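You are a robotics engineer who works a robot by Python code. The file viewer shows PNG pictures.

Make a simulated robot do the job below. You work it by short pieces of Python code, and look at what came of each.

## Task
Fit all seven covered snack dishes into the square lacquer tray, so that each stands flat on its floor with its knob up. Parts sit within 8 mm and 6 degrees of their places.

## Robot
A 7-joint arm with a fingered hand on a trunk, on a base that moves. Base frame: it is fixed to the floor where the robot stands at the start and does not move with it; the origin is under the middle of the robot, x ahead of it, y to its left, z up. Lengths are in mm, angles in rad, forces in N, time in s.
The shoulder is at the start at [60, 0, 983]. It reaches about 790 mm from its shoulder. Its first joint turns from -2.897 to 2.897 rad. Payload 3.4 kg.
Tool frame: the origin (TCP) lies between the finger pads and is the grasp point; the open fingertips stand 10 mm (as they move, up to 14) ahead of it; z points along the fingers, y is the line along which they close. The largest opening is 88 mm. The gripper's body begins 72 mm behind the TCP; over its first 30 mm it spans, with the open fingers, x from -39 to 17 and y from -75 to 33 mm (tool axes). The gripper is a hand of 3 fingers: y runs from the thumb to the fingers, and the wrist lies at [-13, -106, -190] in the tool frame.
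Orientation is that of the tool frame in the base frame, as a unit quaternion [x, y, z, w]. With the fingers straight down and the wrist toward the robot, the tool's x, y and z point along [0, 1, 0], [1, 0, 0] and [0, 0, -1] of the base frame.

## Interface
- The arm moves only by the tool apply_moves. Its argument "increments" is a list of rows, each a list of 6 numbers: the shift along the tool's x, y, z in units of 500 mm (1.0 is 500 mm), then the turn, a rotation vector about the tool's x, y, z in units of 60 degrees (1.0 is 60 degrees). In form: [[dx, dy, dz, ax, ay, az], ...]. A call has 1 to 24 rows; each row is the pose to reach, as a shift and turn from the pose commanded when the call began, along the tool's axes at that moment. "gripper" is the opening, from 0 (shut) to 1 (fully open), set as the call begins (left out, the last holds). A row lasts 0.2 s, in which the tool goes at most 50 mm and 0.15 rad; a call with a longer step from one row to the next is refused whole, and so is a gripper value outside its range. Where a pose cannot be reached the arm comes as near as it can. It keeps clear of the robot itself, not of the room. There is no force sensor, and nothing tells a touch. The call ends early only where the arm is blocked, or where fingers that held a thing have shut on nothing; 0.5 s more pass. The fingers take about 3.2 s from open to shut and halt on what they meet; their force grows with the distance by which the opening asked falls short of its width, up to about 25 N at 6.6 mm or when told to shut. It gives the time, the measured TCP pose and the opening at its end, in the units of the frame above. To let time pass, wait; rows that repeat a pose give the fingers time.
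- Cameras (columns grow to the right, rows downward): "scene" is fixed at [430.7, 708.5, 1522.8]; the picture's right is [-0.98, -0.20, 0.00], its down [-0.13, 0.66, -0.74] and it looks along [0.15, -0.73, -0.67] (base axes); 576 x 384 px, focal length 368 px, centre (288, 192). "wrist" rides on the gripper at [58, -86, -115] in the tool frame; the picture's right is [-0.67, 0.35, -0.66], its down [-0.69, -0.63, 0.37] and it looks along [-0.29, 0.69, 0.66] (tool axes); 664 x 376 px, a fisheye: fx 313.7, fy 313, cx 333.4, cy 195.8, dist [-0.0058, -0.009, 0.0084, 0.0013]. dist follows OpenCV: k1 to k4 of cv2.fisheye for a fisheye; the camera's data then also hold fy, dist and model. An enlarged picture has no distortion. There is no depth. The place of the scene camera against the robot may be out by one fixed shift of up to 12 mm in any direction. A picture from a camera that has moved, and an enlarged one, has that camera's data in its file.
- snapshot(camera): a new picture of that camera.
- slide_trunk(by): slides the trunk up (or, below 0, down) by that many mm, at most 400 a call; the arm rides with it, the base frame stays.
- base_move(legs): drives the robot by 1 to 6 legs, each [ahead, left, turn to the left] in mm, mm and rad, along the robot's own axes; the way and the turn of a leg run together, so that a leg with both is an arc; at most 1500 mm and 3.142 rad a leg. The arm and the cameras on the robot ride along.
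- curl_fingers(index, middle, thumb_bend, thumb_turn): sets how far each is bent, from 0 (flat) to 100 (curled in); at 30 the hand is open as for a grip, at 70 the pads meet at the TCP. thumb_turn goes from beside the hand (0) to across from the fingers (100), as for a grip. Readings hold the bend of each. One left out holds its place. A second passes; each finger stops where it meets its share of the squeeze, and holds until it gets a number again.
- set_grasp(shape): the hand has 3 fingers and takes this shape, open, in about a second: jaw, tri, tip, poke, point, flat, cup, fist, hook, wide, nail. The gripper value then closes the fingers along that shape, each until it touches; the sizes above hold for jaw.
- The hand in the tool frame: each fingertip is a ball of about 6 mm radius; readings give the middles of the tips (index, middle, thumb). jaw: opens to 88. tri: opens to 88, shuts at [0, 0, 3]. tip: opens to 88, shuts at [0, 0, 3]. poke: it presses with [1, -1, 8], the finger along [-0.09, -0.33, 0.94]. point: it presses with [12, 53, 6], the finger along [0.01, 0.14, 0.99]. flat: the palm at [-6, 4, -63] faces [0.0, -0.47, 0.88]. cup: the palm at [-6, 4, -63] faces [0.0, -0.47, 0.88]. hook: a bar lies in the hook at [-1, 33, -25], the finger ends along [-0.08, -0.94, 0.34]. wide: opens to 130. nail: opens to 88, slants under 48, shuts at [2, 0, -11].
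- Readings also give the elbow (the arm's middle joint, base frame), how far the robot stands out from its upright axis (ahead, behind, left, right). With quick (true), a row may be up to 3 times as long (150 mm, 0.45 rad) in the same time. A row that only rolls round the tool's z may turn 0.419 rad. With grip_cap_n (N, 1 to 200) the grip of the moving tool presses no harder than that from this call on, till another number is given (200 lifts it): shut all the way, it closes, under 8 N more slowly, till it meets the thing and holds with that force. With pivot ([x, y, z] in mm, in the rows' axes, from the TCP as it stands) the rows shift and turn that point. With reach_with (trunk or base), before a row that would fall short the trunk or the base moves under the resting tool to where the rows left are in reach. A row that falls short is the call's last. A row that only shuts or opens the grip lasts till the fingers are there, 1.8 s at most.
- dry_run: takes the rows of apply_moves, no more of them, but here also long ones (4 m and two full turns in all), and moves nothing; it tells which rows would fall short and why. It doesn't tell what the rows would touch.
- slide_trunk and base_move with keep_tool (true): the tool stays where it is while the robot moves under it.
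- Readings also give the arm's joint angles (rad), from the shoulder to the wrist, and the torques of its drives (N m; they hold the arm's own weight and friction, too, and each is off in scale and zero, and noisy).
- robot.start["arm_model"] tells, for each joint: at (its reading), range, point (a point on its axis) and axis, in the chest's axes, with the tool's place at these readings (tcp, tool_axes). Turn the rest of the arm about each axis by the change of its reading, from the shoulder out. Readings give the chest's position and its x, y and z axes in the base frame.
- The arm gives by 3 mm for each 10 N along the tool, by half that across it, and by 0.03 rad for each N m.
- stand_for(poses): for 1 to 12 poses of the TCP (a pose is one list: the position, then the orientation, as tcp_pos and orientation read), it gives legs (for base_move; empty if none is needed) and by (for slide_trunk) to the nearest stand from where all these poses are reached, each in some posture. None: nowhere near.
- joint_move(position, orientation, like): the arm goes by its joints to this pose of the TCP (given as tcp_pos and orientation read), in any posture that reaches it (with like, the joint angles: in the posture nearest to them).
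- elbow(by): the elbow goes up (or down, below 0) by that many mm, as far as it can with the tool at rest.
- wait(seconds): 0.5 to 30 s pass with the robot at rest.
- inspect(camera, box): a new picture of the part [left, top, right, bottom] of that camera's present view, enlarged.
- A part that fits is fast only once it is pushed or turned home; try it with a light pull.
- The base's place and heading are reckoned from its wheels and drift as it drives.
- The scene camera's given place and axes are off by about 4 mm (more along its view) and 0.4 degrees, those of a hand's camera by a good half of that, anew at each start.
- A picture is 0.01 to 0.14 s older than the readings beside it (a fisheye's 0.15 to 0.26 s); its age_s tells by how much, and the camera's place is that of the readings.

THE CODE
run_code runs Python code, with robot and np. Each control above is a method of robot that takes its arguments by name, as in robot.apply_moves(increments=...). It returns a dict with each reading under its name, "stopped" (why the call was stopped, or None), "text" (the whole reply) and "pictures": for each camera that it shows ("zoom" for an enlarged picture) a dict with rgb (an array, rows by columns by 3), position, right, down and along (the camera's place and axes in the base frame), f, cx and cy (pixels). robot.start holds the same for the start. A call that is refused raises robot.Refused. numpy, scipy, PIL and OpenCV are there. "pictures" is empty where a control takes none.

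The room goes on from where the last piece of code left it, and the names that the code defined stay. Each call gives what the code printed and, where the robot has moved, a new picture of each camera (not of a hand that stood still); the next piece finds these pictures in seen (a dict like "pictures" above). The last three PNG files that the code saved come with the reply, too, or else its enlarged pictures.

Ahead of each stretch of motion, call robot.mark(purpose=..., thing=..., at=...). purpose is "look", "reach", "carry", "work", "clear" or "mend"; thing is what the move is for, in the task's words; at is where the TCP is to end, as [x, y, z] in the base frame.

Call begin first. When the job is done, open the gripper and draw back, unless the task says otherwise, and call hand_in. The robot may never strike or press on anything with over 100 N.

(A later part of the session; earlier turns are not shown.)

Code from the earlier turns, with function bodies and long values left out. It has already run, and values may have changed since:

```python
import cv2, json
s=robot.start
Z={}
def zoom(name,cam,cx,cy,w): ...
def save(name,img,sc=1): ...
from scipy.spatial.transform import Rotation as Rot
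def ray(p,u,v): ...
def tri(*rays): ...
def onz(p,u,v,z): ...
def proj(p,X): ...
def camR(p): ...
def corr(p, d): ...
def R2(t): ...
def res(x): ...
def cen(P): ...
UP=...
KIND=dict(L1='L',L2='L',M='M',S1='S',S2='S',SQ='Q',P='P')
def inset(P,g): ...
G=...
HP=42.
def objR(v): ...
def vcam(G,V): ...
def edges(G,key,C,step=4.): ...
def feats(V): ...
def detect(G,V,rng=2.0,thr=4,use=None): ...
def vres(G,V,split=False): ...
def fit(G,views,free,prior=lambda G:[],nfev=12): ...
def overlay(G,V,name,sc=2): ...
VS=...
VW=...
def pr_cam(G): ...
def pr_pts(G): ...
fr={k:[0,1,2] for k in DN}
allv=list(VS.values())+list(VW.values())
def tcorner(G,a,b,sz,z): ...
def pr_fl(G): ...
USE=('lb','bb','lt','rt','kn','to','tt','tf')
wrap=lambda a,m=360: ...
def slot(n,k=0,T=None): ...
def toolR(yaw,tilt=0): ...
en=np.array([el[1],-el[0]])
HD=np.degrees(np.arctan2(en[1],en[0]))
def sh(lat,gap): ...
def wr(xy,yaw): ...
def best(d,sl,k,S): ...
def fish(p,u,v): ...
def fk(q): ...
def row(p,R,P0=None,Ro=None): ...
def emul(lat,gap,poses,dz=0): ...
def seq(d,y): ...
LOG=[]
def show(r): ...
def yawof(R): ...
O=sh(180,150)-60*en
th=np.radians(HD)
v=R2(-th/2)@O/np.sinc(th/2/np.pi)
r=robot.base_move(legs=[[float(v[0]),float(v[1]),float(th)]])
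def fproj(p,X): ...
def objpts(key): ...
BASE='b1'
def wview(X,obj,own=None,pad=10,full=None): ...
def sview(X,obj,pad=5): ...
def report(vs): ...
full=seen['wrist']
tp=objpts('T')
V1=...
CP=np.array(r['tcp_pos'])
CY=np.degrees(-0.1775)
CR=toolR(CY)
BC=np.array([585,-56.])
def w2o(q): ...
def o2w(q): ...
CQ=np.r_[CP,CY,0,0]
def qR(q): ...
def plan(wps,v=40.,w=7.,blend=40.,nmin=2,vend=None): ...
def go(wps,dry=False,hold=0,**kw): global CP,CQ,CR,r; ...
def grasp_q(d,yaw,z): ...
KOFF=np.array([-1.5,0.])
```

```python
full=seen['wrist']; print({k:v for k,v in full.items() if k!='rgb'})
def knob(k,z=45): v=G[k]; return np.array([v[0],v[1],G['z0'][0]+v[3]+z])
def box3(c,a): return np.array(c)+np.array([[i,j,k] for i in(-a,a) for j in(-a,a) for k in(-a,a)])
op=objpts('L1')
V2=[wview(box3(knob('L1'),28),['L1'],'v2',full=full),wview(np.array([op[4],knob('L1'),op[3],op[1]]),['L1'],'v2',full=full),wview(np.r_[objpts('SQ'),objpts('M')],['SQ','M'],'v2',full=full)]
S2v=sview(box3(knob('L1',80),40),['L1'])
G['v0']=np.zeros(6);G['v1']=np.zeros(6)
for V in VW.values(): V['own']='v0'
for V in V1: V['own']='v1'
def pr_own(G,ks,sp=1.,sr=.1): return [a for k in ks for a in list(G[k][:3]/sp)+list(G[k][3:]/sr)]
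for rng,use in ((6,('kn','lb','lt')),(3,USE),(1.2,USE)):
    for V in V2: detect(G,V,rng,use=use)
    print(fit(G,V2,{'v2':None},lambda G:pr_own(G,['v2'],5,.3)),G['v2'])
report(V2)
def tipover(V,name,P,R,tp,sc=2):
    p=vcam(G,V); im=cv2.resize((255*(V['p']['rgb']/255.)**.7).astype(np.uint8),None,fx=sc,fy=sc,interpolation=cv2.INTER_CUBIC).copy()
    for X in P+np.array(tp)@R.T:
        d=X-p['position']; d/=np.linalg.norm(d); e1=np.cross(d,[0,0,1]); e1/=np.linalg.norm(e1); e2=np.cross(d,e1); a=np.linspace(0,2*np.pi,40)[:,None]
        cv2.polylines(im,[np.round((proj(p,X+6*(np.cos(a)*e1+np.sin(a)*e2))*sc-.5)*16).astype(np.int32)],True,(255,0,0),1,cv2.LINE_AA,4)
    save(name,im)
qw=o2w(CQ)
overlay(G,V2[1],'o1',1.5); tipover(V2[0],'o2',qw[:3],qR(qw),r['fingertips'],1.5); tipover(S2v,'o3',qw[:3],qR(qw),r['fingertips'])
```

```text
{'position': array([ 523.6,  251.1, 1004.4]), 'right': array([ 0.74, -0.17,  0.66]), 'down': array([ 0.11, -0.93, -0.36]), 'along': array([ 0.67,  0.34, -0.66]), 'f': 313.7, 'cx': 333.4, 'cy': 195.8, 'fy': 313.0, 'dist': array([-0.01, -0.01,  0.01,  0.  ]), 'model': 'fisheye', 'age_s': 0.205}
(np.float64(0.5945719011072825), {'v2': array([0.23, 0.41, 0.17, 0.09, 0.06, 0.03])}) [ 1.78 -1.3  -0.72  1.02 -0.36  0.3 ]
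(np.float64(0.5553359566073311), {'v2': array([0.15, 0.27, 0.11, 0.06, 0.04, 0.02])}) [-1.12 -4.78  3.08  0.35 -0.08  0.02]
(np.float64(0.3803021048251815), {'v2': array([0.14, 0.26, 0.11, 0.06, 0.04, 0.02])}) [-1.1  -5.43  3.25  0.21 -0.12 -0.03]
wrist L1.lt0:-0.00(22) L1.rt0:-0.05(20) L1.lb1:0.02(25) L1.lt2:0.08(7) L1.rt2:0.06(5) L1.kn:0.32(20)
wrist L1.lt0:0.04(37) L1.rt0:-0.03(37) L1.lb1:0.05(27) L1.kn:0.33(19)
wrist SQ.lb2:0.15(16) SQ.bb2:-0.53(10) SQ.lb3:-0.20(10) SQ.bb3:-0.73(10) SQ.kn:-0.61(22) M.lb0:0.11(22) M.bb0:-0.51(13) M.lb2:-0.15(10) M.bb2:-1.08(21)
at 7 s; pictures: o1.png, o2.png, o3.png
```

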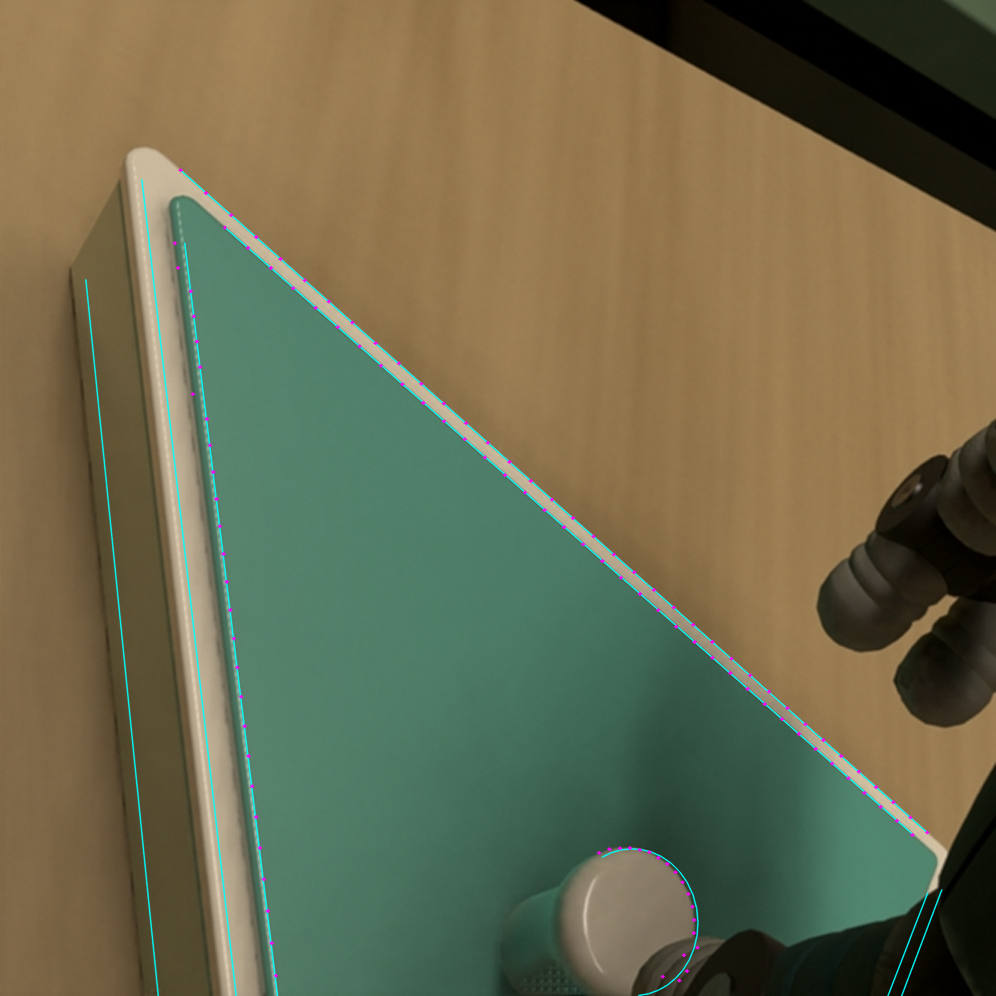

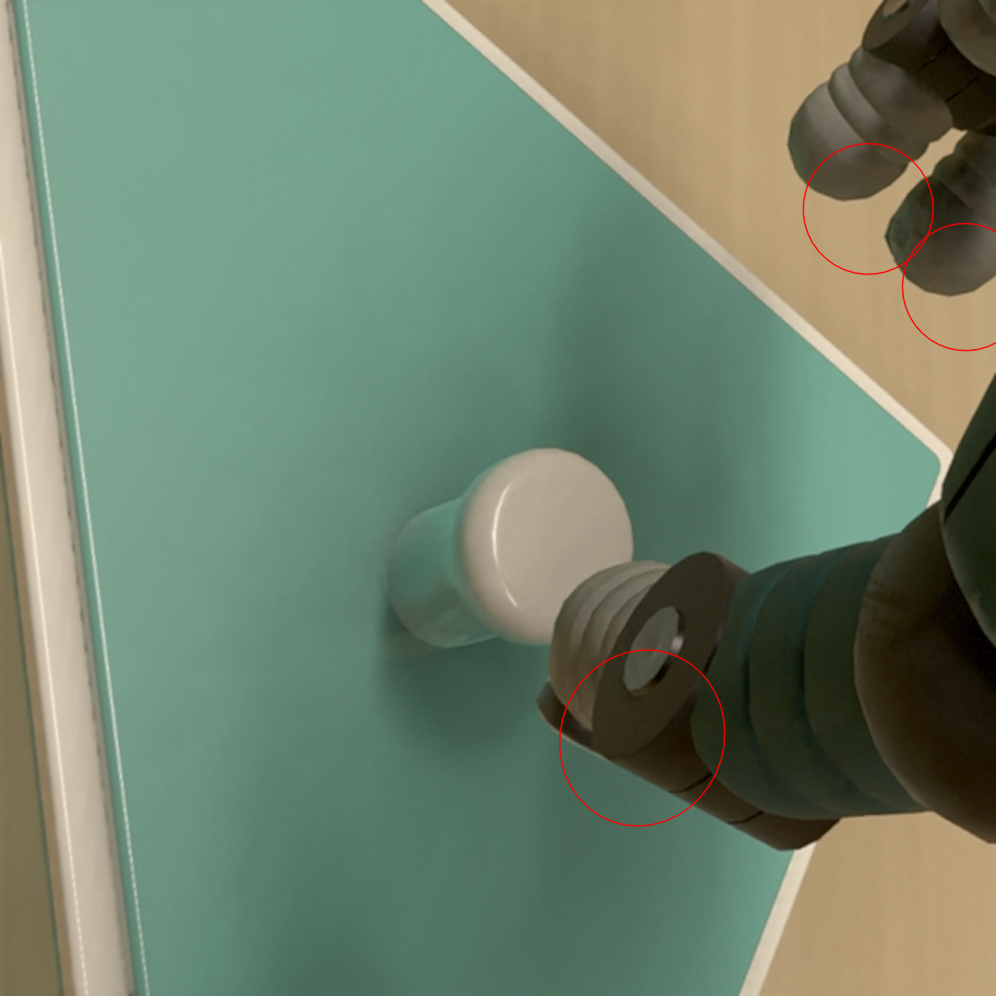

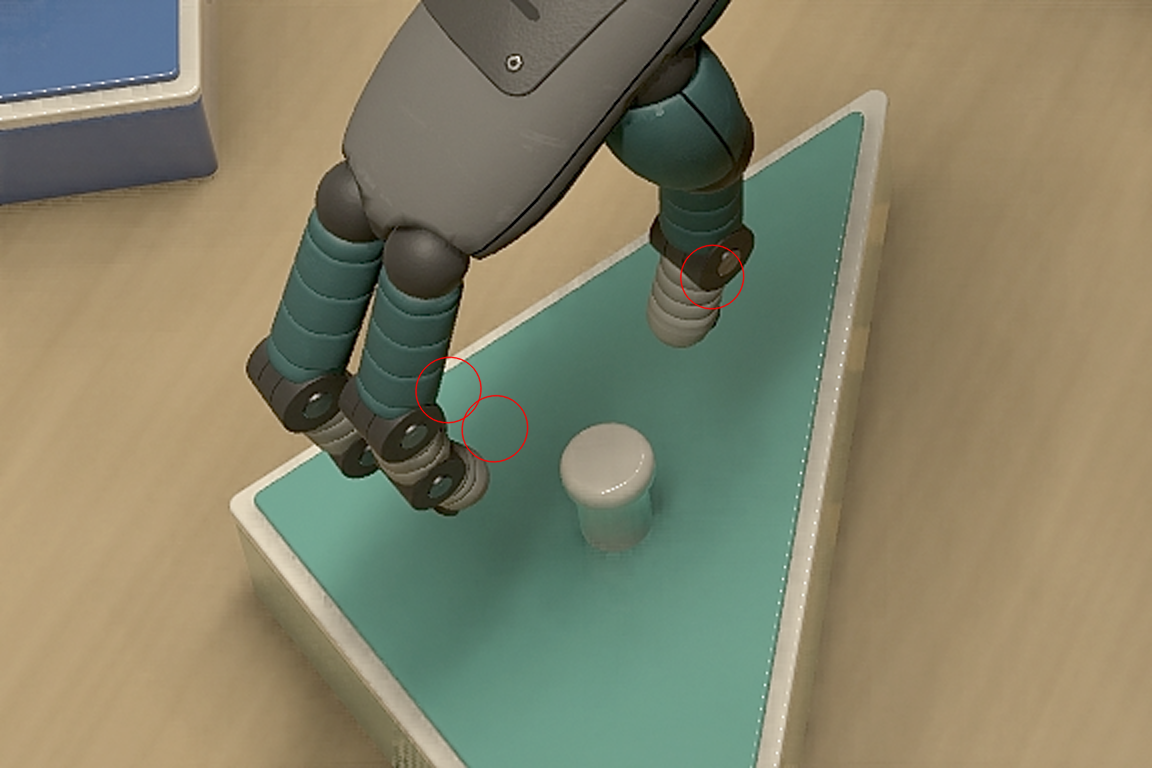

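```python
Rm=toolR(0).T@camR(s['pictures']['wrist']); Pm=np.array([58,-86,-115.]); print(Rm.T, (qR(CQ).T@camR(full)).T)
def vcam(G,V):
    if V['cam']=='scene': return corr(V['p'],G['ds'])
    h=G[V['own']]; R=qR(h); p=dict(V['p']); d=G['dw']
    p['position']=h[:3]+R@(Pm+Rm@d[:3]); p['right'],p['down'],p['along']=(R@Rm@Rot.from_rotvec(np.radians(d[3:])).as_matrix()).T
    return p
def wview(X,obj,own,pad=10):
    u=fproj(vcam(G,dict(p=s['pictures']['wrist'],cam='wrist',own=own)),X); lo=np.maximum(u.min(0)-pad,[0,0]); hi=np.minimum(u.max(0)+pad,[664,376])
    if (hi-lo).min()<15: return None
    p=robot.inspect(camera='wrist',box=[float(a) for a in np.r_[lo,hi]])['pictures']['zoom']
    return dict(p=p,cam='wrist',obj=list(obj),sig=1.,thr=2.5,sp=.7,own=own)
HQ={'v0':(np.r_[s['tcp_pos'],0,0,0],None),'v1':(np.r_[LOG[0]['tcp_pos'],CY,0,0],'b1'),'v2':(CQ.copy(),'b1')}
def o2wb(G,q,bk):
    if bk is None: return q.copy()
    b=G[bk]; return np.r_[R2(np.radians(b[2]))@(q[:2]-BC)+BC+b[:2],q[2],q[3]+b[2],q[4:]]
for k,(q,bk) in HQ.items(): G[k]=o2wb(G,q,bk)
def pr_hand(G,ks,sp=2.,sr=.25): return [a for k in ks for a in (G[k]-o2wb(G,*HQ[k]))/([sp]*3+[sr]*3)]
TIPOBS=[]
def addtips(V,h,tp,uv,sc,sig=1.5):
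    for t,u in zip(tp,uv):
        if u is not None: TIPOBS.append((V,h,np.array(t),np.array(u[:2])/sc,u[2] if len(u)>2 else sig))
def pr_tips(G,hs=None): return [a for V,h,t,u,sg in TIPOBS if hs is None or h in hs for a in (proj(vcam(G,V),G[h][:3]+qR(G[h])@t)[0]-u)/sg]
addtips(V2[0],'v2',r['fingertips'],[(847,142),(947,238),(634,646,4)],1.5,2)
addtips(S2v,'v2',r['fingertips'],[(461,481),None,(680,316)],2,1)
addtips(dict(p=Z['hand'],cam='scene'),'v0',s['fingertips'],[(220,666),None,(622,690)],2,1)
addtips(dict(p=Z['wT'],cam='wrist',own='v0'),'v0',s['fingertips'],[(1143,980),(1190,1026),None],2,1.5)
def pr_k2(G): return list((proj(vcam(G,V2[0]),knob('L1',G['hk'][0]-2.5))[0]*1.5-[545,546])/3)
fit(G,[],{'v2':None,'dw':[0,1,2]},lambda G:pr_tips(G,['v2'])+pr_hand(G,['v2'],8,.3)+pr_cam(G)+pr_k2(G)); print(G['v2']-o2wb(G,*HQ['v2']),G['dw'],np.array(pr_tips(G)))
for rng in (3,1.5):
    for V in V2: V['thr']=3.5; detect(G,V,rng,use=USE)
    fit(G,V2,{'v2':None,'dw':[0,1,2]},lambda G:pr_tips(G,['v2'])+pr_hand(G,['v2'],8,.3)+pr_cam(G)); print(G['v2']-o2wb(G,*HQ['v2']),G['dw'])
report(V2)
CAL=allv+V1+V2
fr.update(v0=None,v1=None,v2=None,b1=None,rk=None)
PRI=lambda G:pr_tips(G)+pr_hand(G,['v0','v1','v2'])+pr_cam(G)+list(G['b1']/[6,6,.5])
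m,SD=fit(G,CAL,fr,PRI); 
for V in CAL: detect(G,V,1.,use=USE)
m,SD=fit(G,CAL,fr,PRI); print(m)
for k in fr: print(k,G[k],SD[k])
for k in HQ: print(k,G[k]-o2wb(G,*HQ[k]))
print(np.array(pr_tips(G))); report(V1+V2)
overlay(G,V2[1],'o1',1.5); tipover(V2[0],'o2',G['v2'][:3],qR(G['v2']),r['fingertips'],1.5); tipover(S2v,'o3',G['v2'][:3],qR(G['v2']),r['fingertips'])
```

```text
[[-0.67  0.35 -0.66]
 [-0.69 -0.63  0.36]
 [-0.29  0.7   0.66]] [[-0.67  0.35 -0.66]
 [-0.69 -0.63  0.36]
 [-0.29  0.69  0.66]]
[ 4.78  7.32 -5.84  0.27 -0.25  0.22] [ 1.98 -1.78 -0.08  0.01 -0.    0.08] [ 1.23  2.76 -0.35 -3.24 -0.71  0.3   0.51 -2.37 -0.13  2.58  0.58 -5.14 -1.6  -4.3   0.57 -0.54 -0.38 -1.12]
[ 4.55  7.33 -5.77 -0.06 -0.26  0.02] [ 1.98 -2.13 -2.81  0.01 -0.    0.08]
[ 4.31  7.48 -5.53  0.1  -0.1   0.15] [ 1.97 -2.43 -5.12  0.01 -0.    0.08]
wrist L1.lt0:0.00(22) L1.rt0:-0.05(20) L1.lb1:0.06(23) L1.lt2:0.07(7) L1.rt2:0.06(4) L1.kn:0.29(21)
wrist L1.lt0:0.06(37) L1.rt0:-0.04(37) L1.lb1:0.08(27) L1.bb1:-2.16(14) L1.kn:0.28(18)
wrist SQ.lb2:0.12(16) SQ.lb3:-0.19(10) SQ.bb3:-0.71(10) SQ.kn:-0.32(22) M.lb0:0.11(22) M.bb0:-0.50(13) M.lb2:-0.21(10) M.bb2:-1.06(18)
0.18604046220126902
L1 [618.83 272.62   6.51   0.     0.     0.  ] [2.48 2.43 0.2 ]
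SQ [ 793.03  160.58 -113.91    0.      0.      0.  ] [2.63 2.62 0.21]
M [927.77 148.76 160.85   0.     0.     0.  ] [2.92 2.94 0.2 ]
S1 [ 898.1  -213.5   -25.92    0.      0.      0.  ] [2.76 2.8  0.22]
L2 [ 743.74 -470.77  171.14    0.      0.      0.  ] [2.71 2.74 0.2 ]
S2 [ 496.82 -528.17  111.63    0.      0.      0.  ] [2.48 2.5  0.33]
P [ 449.03 -351.73 -126.13    0.      0.      0.  ] [2.11 2.14 0.21]
S [240.2] [0.87]
g [0.92] [0.06]
gl [5.06] [0.07]
hr [30.15] [0.13]
hl [32.7] [0.13]
hk [54.4] [0.25]
Rk [8.8] [0.04]
T [581.66 -55.95 -11.65] [2.07 2.08 0.2 ]
To [266.15] [0.9]
Th [26.07] [0.15]
ds [ 6.3  -3.25  9.54 -0.84 -0.02  0.25] [3.34 1.71 3.35 0.02 0.15 0.14]
dw [ 1.51 -2.25 -1.82 -0.05  0.11  0.14] [0.36 0.43 0.53 0.13 0.11 0.13]
z0 [799.75] [1.44]
Tt [246.28] [0.83]
Ti [242.04] [0.82]
Tf [8.23] [0.13]
v0 [ 263.5  -172.89 1079.14   -0.05    0.02    0.05] [1.86 1.86 1.16 0.19 0.12 0.11]
v1 [ 464.54  -74.6  1078.49   -9.97   -0.03   -0.07] [1.92 1.92 1.16 0.19 0.12 0.11]
v2 [621.43 280.77 889.09  50.03  -0.26   0.28] [2.49 2.47 1.23 0.19 0.12 0.12]
b1 [0.9  1.59 0.26] [2.4  2.46 0.23]
rk [2.42] [0.29]
v0 [ 0.2   0.71  0.14 -0.05  0.02  0.05]
v1 [ 0.15 -1.13 -0.91 -0.06 -0.03 -0.07]
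v2 [-0.05  1.31  1.09  0.07 -0.26  0.28]
[ 1.96  3.31  0.03 -3.03  0.44 -0.29  2.04 -2.8   3.26  1.04 -2.87  0.52 -2.44  1.31  0.7  -0.04 -0.4  -0.8 ]
wrist L1.lb1:-0.28(51) L1.bb1:0.47(51) L1.lt2:0.14(37) L1.rt2:-0.38(37) L1.kn:-0.36(22)
wrist SQ.lt0:0.04(16) SQ.rt0:-0.01(16) SQ.lt2:-0.01(16) SQ.rt2:-0.02(16) SQ.lb3:0.00(16) SQ.bb3:-0.20(16) SQ.kn:-0.25(22)
wrist M.lb0:0.04(24) M.bb0:-0.16(23) M.lb2:0.07(24) M.kn:0.12(22)
wrist S1.lb1:-0.03(25) S1.bb1:-0.10(25) S1.lt2:0.02(16) S1.rt2:-0.06(15) S1.kn:0.10(22)
wrist T.to0:-0.04(26) T.tf0:-0.03(28) T.to3:0.06(23) T.tf3:-0.04(28)
wrist T.to0:0.03(29) T.tf0:0.01(29)
wrist T.to2:0.03(24) T.tf2:-0.01(32)
wrist T.to2:-0.03(22) T.tf2:-0.01(24) T.to3:-0.03(24) T.tf3:-0.03(29)
wrist L1.lt0:-0.00(22) L1.rt0:-0.02(20) L1.lb1:0.03(25) L1.lt2:0.11(7) L1.rt2:0.13(5) L1.kn:0.21(19)
wrist L1.lt0:0.02(37) L1.rt0:-0.01(37) L1.lb1:0.06(27) L1.kn:0.03(18)
wrist SQ.lb2:0.08(16) SQ.lb3:-0.15(10) SQ.bb3:-0.52(10) SQ.kn:-0.50(22) M.lb0:0.10(22) M.bb0:-0.36(13) M.lb2:-0.20(10) M.bb2:-0.83(15)
at 7 s; pictures: o1.png, o2.png, o3.png
```

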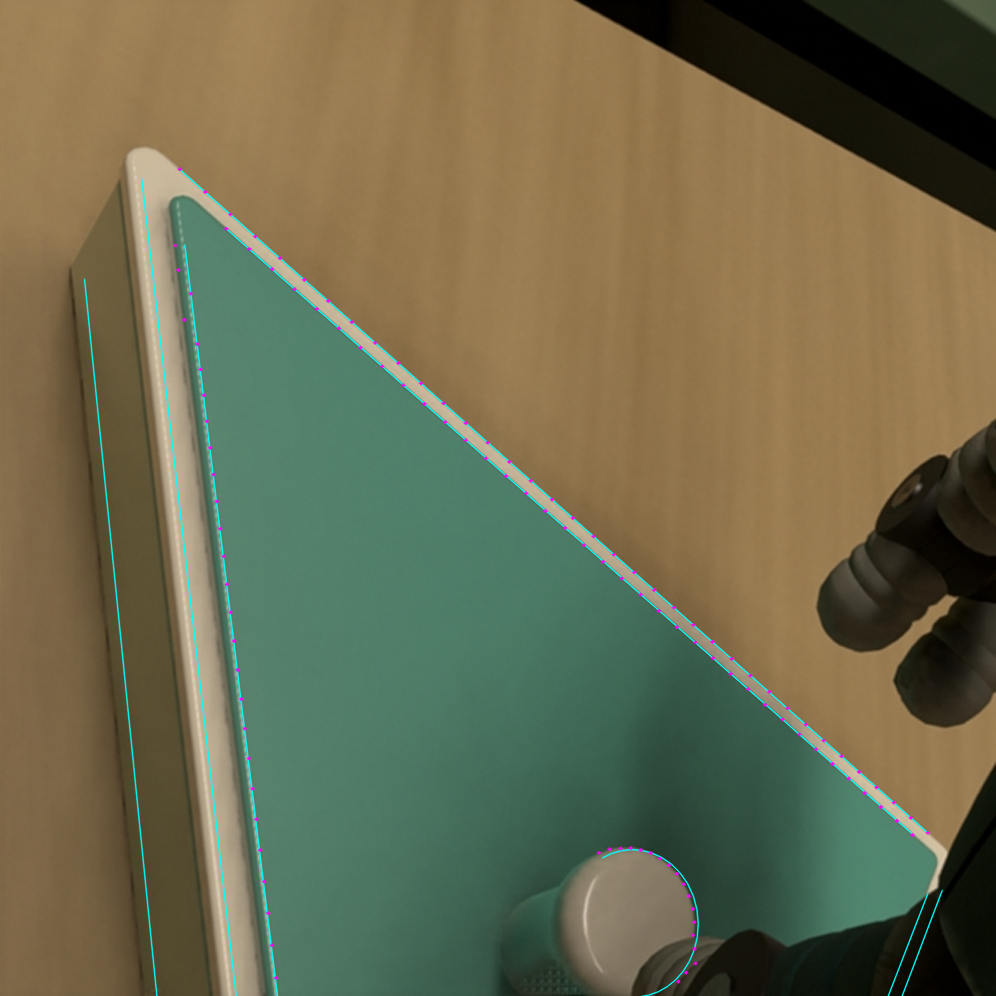

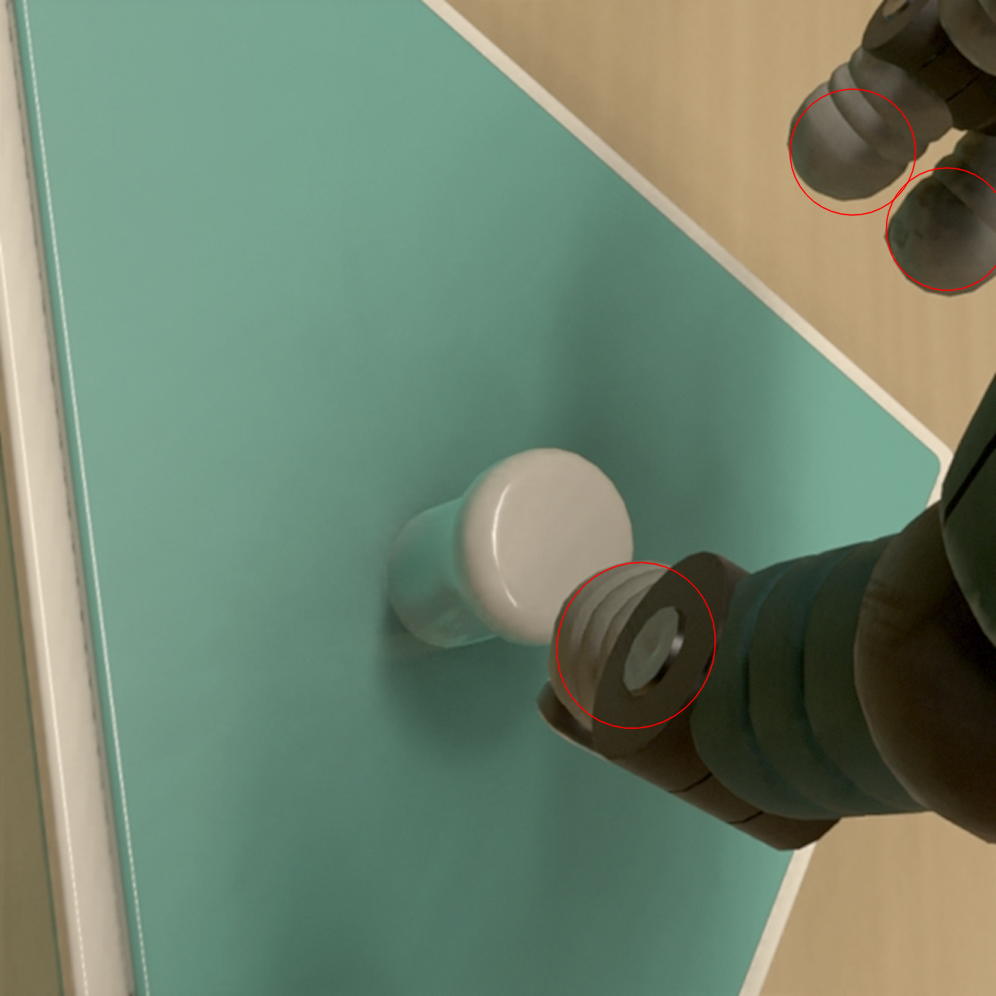

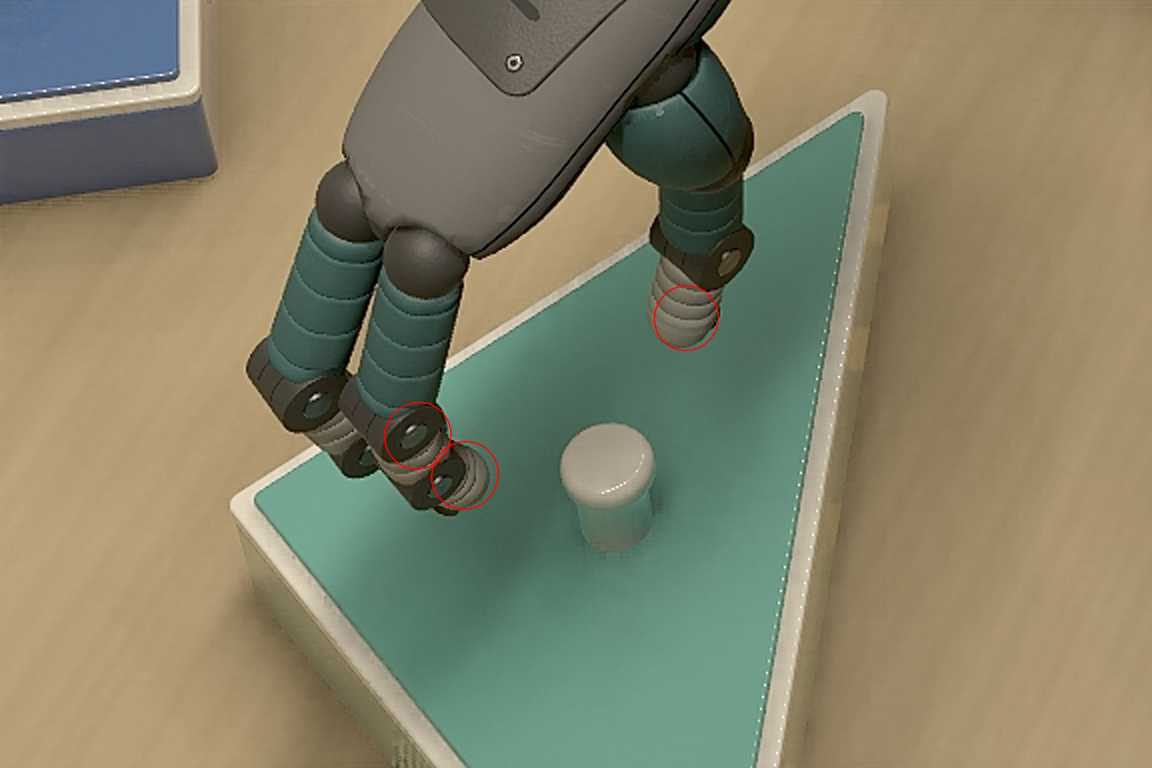

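```python
WH={'scene':np.array([205,187,155.]),'wrist':np.array([205,183,150.])}
for V,k in((VS['SQ'],'SQ'),(V1[1],'SQ'),(V2[0],'L1')):
    u=proj(vcam(G,V),knob(k,54.4))[0].astype(int); c=V['p']['rgb'][u[1]-3:u[1]+3,u[0]-3:u[0]+3].reshape(-1,3).mean(0); print(V['cam'],c,c/c.sum())
    if k=='SQ': WH[V['cam']]=c
def feats(V):
    if 'F' not in V or 'k' not in V['F']:
        im=cv2.GaussianBlur(V['p']['rgb'].astype(np.float32),(0,0),V.get('sig',.7)); w=WH[V['cam']]
        d=np.linalg.norm(im/(im.sum(2,keepdims=True)+1)-w/w.sum(),axis=2)
        k=(-np.clip(d,.0,.16)*600).astype(np.float32); k=cv2.morphologyEx(k,cv2.MORPH_OPEN,np.ones((3,3)))
        wo=cv2.morphologyEx(im.min(2),cv2.MORPH_OPEN,np.ones((3,3)))
        V['F']=dict(w=im.min(2),r=im[...,0],c=im.min(2),k=(k+wo)/2,rgb=im)
    return V['F']
_edges=edges
def edges(G,key,C,step=4.):
    e=_edges(G,key,C,step)
    return {n:(v[0],v[1],'k' if n[:2]=='lb' else ('r' if n[:2]=='bb' and key[:2] in('L1','L2','SQ') else v[2]),v[3]) for n,v in e.items() if n[:2]!='rb'}
for rng in (3,1.2):
    for V in CAL: detect(G,V,rng if V['cam']=='wrist' or V['obj']==['L1'] else 1.2,use=USE)
    m,SD=fit(G,CAL,fr,PRI); print(m)
for k in fr: print(k,G[k],SD[k])
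for k in HQ: print(k,G[k]-o2wb(G,*HQ[k]))
print(np.array(pr_tips(G))); report(CAL)
overlay(G,V2[1],'o1',1.5); overlay(G,VS['L1a'],'o2'); tipover(S2v,'o3',G['v2'][:3],qR(G['v2']),r['fingertips'])
```

```text
scene [210.28 193.92 163.25] [0.37 0.34 0.29]
wrist [218.61 199.03 167.53] [0.37 0.34 0.29]
wrist [143.64 130.36 108.78] [0.38 0.34 0.28]
0.17566326037390734
0.1748331334054524
L1 [619.53 272.66   6.54   0.     0.     0.  ] [2.48 2.43 0.2 ]
SQ [ 793.91  160.64 -113.88    0.      0.      0.  ] [2.63 2.62 0.21]
M [928.63 148.88 160.87   0.     0.     0.  ] [2.92 2.94 0.2 ]
S1 [ 899.09 -213.47  -25.92    0.      0.      0.  ] [2.76 2.8  0.22]
L2 [ 744.69 -470.91  171.15    0.      0.      0.  ] [2.71 2.74 0.2 ]
S2 [ 497.7  -528.39  111.67    0.      0.      0.  ] [2.48 2.5  0.33]
P [ 449.8  -351.95 -126.1     0.      0.      0.  ] [2.11 2.14 0.21]
S [240.19] [0.87]
g [0.95] [0.06]
gl [5.09] [0.07]
hr [30.25] [0.12]
hl [32.77] [0.13]
hk [54.16] [0.25]
Rk [8.79] [0.04]
T [582.51 -56.18 -11.62] [2.07 2.08 0.2 ]
To [266.16] [0.9]
Th [25.98] [0.15]
ds [ 5.8  -3.56  9.18 -0.85 -0.03  0.24] [3.34 1.71 3.35 0.02 0.15 0.14]
dw [ 1.3  -1.89 -0.49  0.03  0.19  0.13] [0.36 0.43 0.52 0.13 0.11 0.13]
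z0 [799.7] [1.44]
Tt [246.46] [0.83]
Ti [242.04] [0.82]
Tf [8.13] [0.12]
v0 [ 263.43 -172.95 1079.77   -0.04    0.07    0.13] [1.86 1.86 1.16 0.19 0.12 0.11]
v1 [ 464.38  -74.32 1079.22   -9.96    0.03   -0.  ] [1.92 1.92 1.16 0.19 0.12 0.11]
v2 [622.87 280.5  887.65  49.9   -0.11  -0.04] [2.49 2.47 1.24 0.19 0.12 0.12]
b1 [1.3  1.53 0.18] [2.4  2.46 0.23]
rk [2.14] [0.28]
v0 [ 0.13  0.65  0.77 -0.04  0.07  0.13]
v1 [-0.38 -0.97 -0.18  0.03  0.03 -0.  ]
v2 [ 0.53  1.14 -0.35  0.02 -0.11 -0.04]
[ 1.72  3.26  0.01 -2.85 -0.    0.44  0.71 -1.98  2.    2.65 -1.18 -0.01 -0.62  0.52  0.65 -0.24 -0.36 -0.88]
scene L1.lb0:-0.00(15) L1.lb1:-0.02(38) L1.lt2:-0.10(37) L1.rt2:-0.00(37) L1.kn:-0.04(22)
scene L1.lb0:-0.04(37) L1.lb1:-0.07(29)
scene SQ.lt0:0.09(16) SQ.rt0:0.14(16) SQ.lt1:-0.05(16) SQ.rt1:0.09(16) SQ.lb2:0.01(16) SQ.bb2:0.63(16) SQ.lb3:0.04(16) SQ.kn:-0.11(22)
scene M.lb0:-0.11(24) M.lt1:-0.12(32) M.rt1:0.03(34) M.lb2:-0.08(24) M.bb2:-0.02(15) M.kn:0.08(22)
scene S1.lt0:-0.23(16) S1.rt0:0.12(16) S1.lb1:0.00(25) S1.bb1:0.42(25) S1.kn:0.01(22)
scene L2.lt0:0.00(37) L2.rt0:0.04(37) L2.lt1:-0.03(55) L2.rt1:0.06(55) L2.lb2:0.01(37) L2.bb2:0.33(37) L2.kn:-0.04(22)
scene S2.lb0:0.00(16) S2.bb0:0.63(16) S2.lb2:-0.08(16) S2.bb2:0.22(16) S2.kn:-0.10(22)
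scene P.lb0:-0.01(25) P.bb0:0.66(25) P.lt2:0.04(24) P.rt2:-0.04(25) P.lb3:-0.02(16) P.bb3:0.37(16) P.kn:0.18(22)
scene T.tt0:0.02(8) T.to2:-0.03(23) T.tf2:0.01(25) T.to3:0.00(40) T.tf3:-0.00(40)
scene T.to2:-0.01(36) T.tf2:0.05(40)
scene T.tt0:0.00(40) T.to3:0.02(21) T.tf3:-0.00(26)
scene T.tt0:-0.01(26)
wrist T.to0:0.03(40) T.tf0:0.08(40) T.tt1:0.01(32) T.tf3:-0.21(3)
wrist T.to0:-0.07(26) T.tf0:-0.04(27) T.tt1:0.06(11) T.to3:0.06(39) T.tf3:0.01(40)
wrist T.tt1:-0.01(33) T.tf3:0.03(8)
wrist T.tt1:-0.03(8) T.to3:-0.08(23) T.tf3:-0.08(27)
wrist L1.lb1:0.02(36) L1.bb1:-0.15(43) L1.lt2:0.19(37) L1.rt2:-0.03(37) L1.kn:-0.35(17)
wrist SQ.lt2:0.03(16) SQ.rt2:-0.01(14) SQ.lb3:-0.02(16) SQ.bb3:-0.26(16) SQ.kn:0.02(22) M.lb0:0.06(24) M.bb0:-0.27(21) M.lb2:0.09(20) M.kn:0.04(22)
wrist S1.lb1:0.01(25) S1.bb1:-0.09(25) S1.lt2:0.22(16) S1.rt2:-0.12(16) S1.kn:0.03(22)
wrist L1.lb1:-0.07(51) L1.bb1:0.31(51) L1.lt2:0.12(37) L1.rt2:-0.41(37) L1.kn:-0.30(22)
wrist SQ.lt0:-0.01(16) SQ.rt0:-0.05(16) SQ.lt2:-0.04(16) SQ.rt2:-0.06(16) SQ.lb3:-0.03(16) SQ.bb3:-0.30(16) SQ.kn:-0.20(22)
wrist M.lb0:-0.00(24) M.bb0:-0.22(23) M.lb2:0.03(24) M.kn:0.05(22)
wrist S1.lb1:-0.01(25) S1.bb1:-0.12(25) S1.lt2:0.02(16) S1.rt2:-0.05(15) S1.kn:0.06(22)
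wrist T.to0:-0.04(26) T.tf0:-0.02(28) T.to3:0.08(23) T.tf3:-0.03(28)
wrist T.to0:0.04(29) T.tf0:0.03(29)
wrist T.to2:0.03(24) T.tf2:-0.01(32)
wrist T.to2:-0.03(22) T.tf2:-0.00(24) T.to3:-0.00(24) T.tf3:-0.01(29)
wrist L1.lt0:-0.02(22) L1.rt0:-0.02(20) L1.lb1:0.03(24) L1.lt2:0.16(7) L1.rt2:0.21(4) L1.kn:0.06(20)
wrist L1.lt0:0.03(37) L1.rt0:-0.01(37) L1.lb1:0.05(27) L1.bb1:-0.35(26) L1.kn:0.08(18)
wrist SQ.lb2:0.58(16) SQ.bb2:0.43(16) SQ.lb3:0.49(10) SQ.bb3:-0.36(10) SQ.kn:0.07(22) M.lb0:0.04(22) M.bb0:-0.24(13) M.lb2:-0.16(11) M.bb2:-0.57(14)
at 7 s; pictures: o1.png, o2.png, o3.png
```

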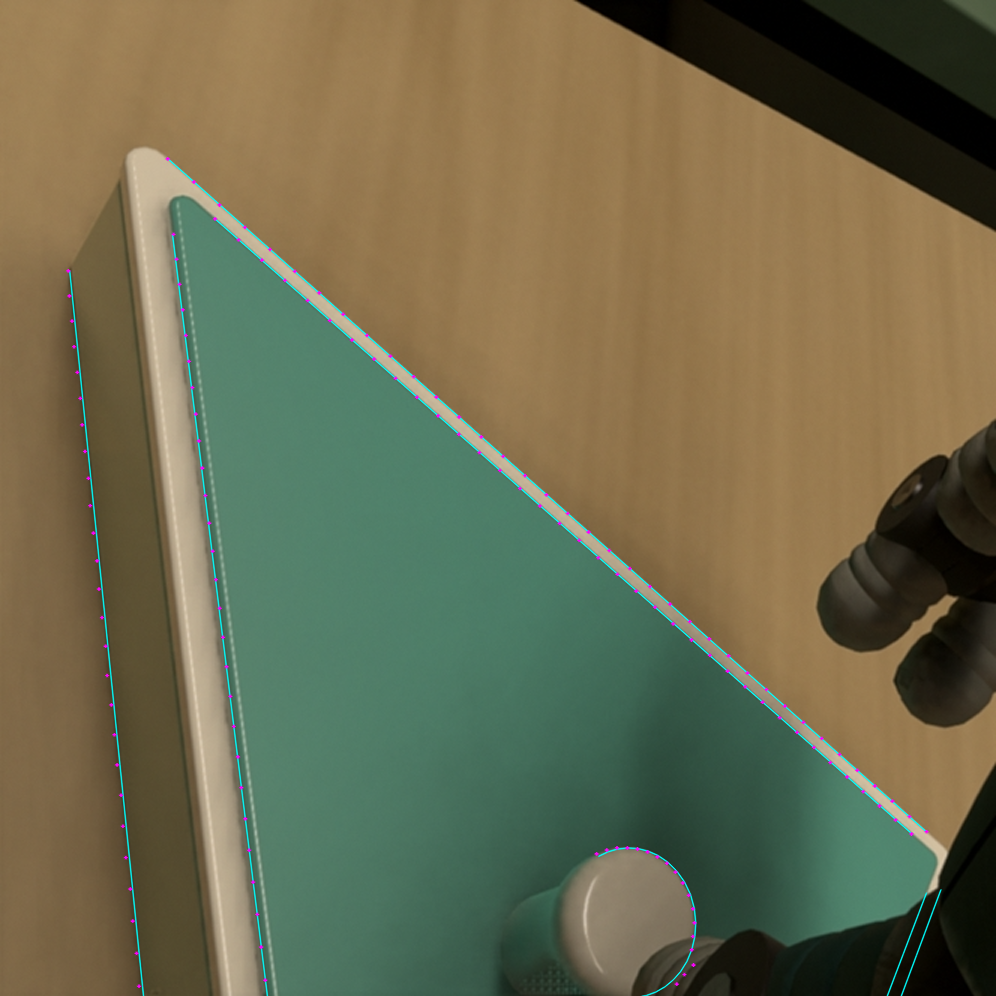

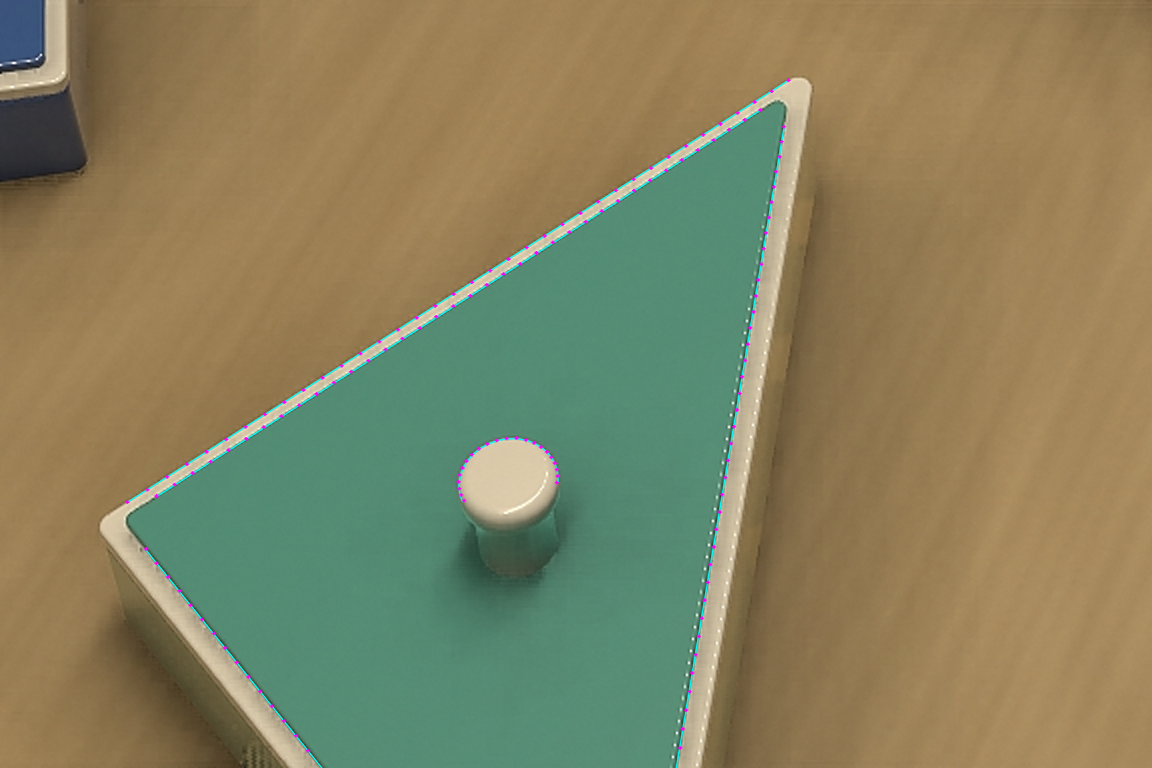

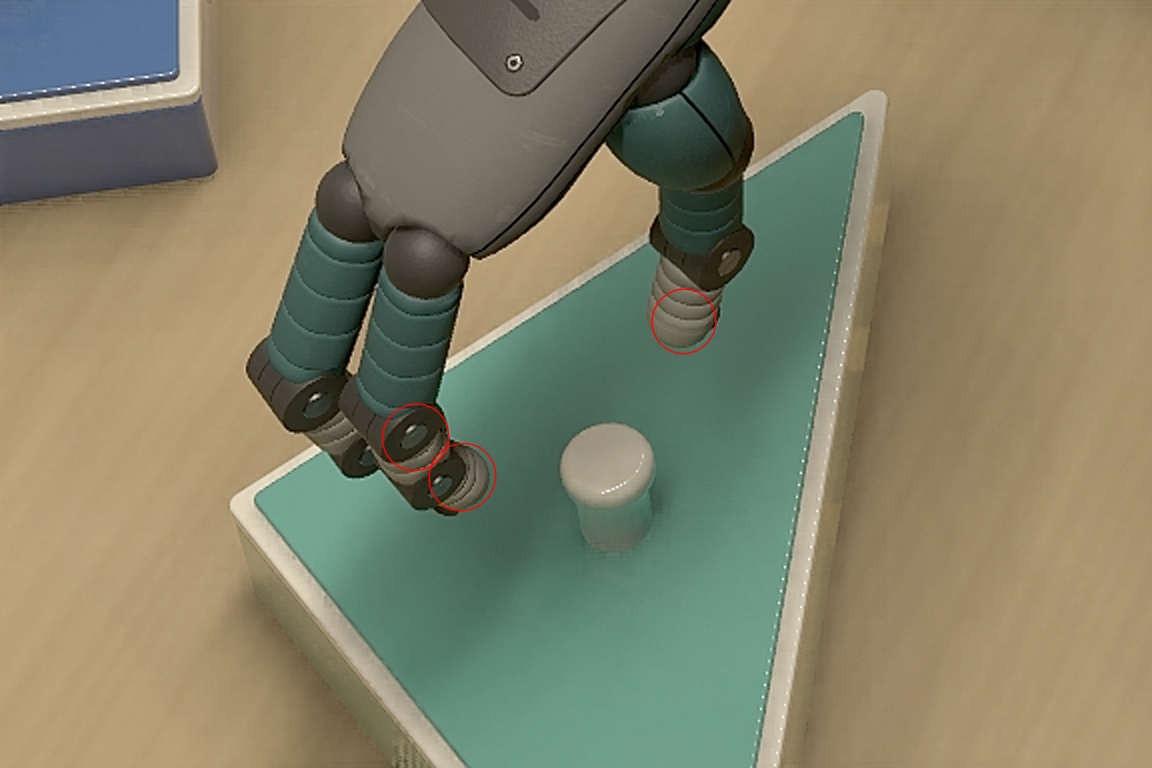

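```python
ERR=G['v2']-o2w(CQ); ERR[3:]=0
_w2o=w2o
def w2o(q): q=np.r_[q,np.zeros(6-len(q))]; return _w2o(q-ERR)
KOFF=np.array([-1.7,.3]); Z0=G['z0'][0]; ZG=Z0+45.5
g=grasp_q('L1',50,ZG); print(g)
robot.mark(purpose='reach',thing='large green snack dish (left)',at=[float(a) for a in g[:3]])
go([g+[0,0,18,0],g],v=14,blend=10)
go([],gripper=0.0,grip_cap_n=15);
nh=[2]
def newhand():
    nh[0]+=1; h=f'v{nh[0]}'; HQ[h]=(CQ.copy(),BASE); G[h]=o2w(CQ)+ERR; return h
h=newhand()
A=wview(box3(knob('L1'),24),['L1'],h); B=sview(box3(knob('L1',50),30),['L1'])
tipover(A,'o1',G[h][:3],qR(G[h]),r['fingertips'],1.5); overlay(G,B,'o2')
```

```text
[618.03 273.52 845.2   50.  ]
6 rows t 8.3 stopped None tcp [619.6, 272.3, 844.9] cmd [617.25 270.75 845.55] rot err deg [-0.25 -0.03 -0.16] grip 39.7 tips [[4.5, 24.2, 2.4], [-8.7, 26.2, 3.0], [0.6, -27.0, 3.2]]
  q [1.332, -1.019, 1.468, 2.393, 1.778, 1.309, -1.778] elbow [313.0, 354.9, 1122.7] chest [234.6, 143.0, 983.6] base [237.5, 138.9, -0.178] tq [-0.32, 5.1, -4.63, -1.55, 0.42, 0.13, -0.03]
1 rows t 10.6 stopped None tcp [619.2, 272.0, 844.8] cmd [617.25 270.75 845.55] rot err deg [-0.25 -0.03 -0.16] grip 6.3 tips [[4.7, 9.0, 2.7], [-8.9, 6.8, 3.4], [0.3, -11.2, 2.4]]
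  q [1.33, -1.019, 1.468, 2.395, 1.78, 1.309, -1.78] elbow [314.5, 352.9, 1121.5] chest [234.6, 143.0, 983.6] base [237.5, 138.9, -0.178] tq [0.36, 5.51, -4.38, -2.47, 0.6, 0.22, 0.02]
at 11 s; pictures: scene, wrist, o1.png, o2.png
```

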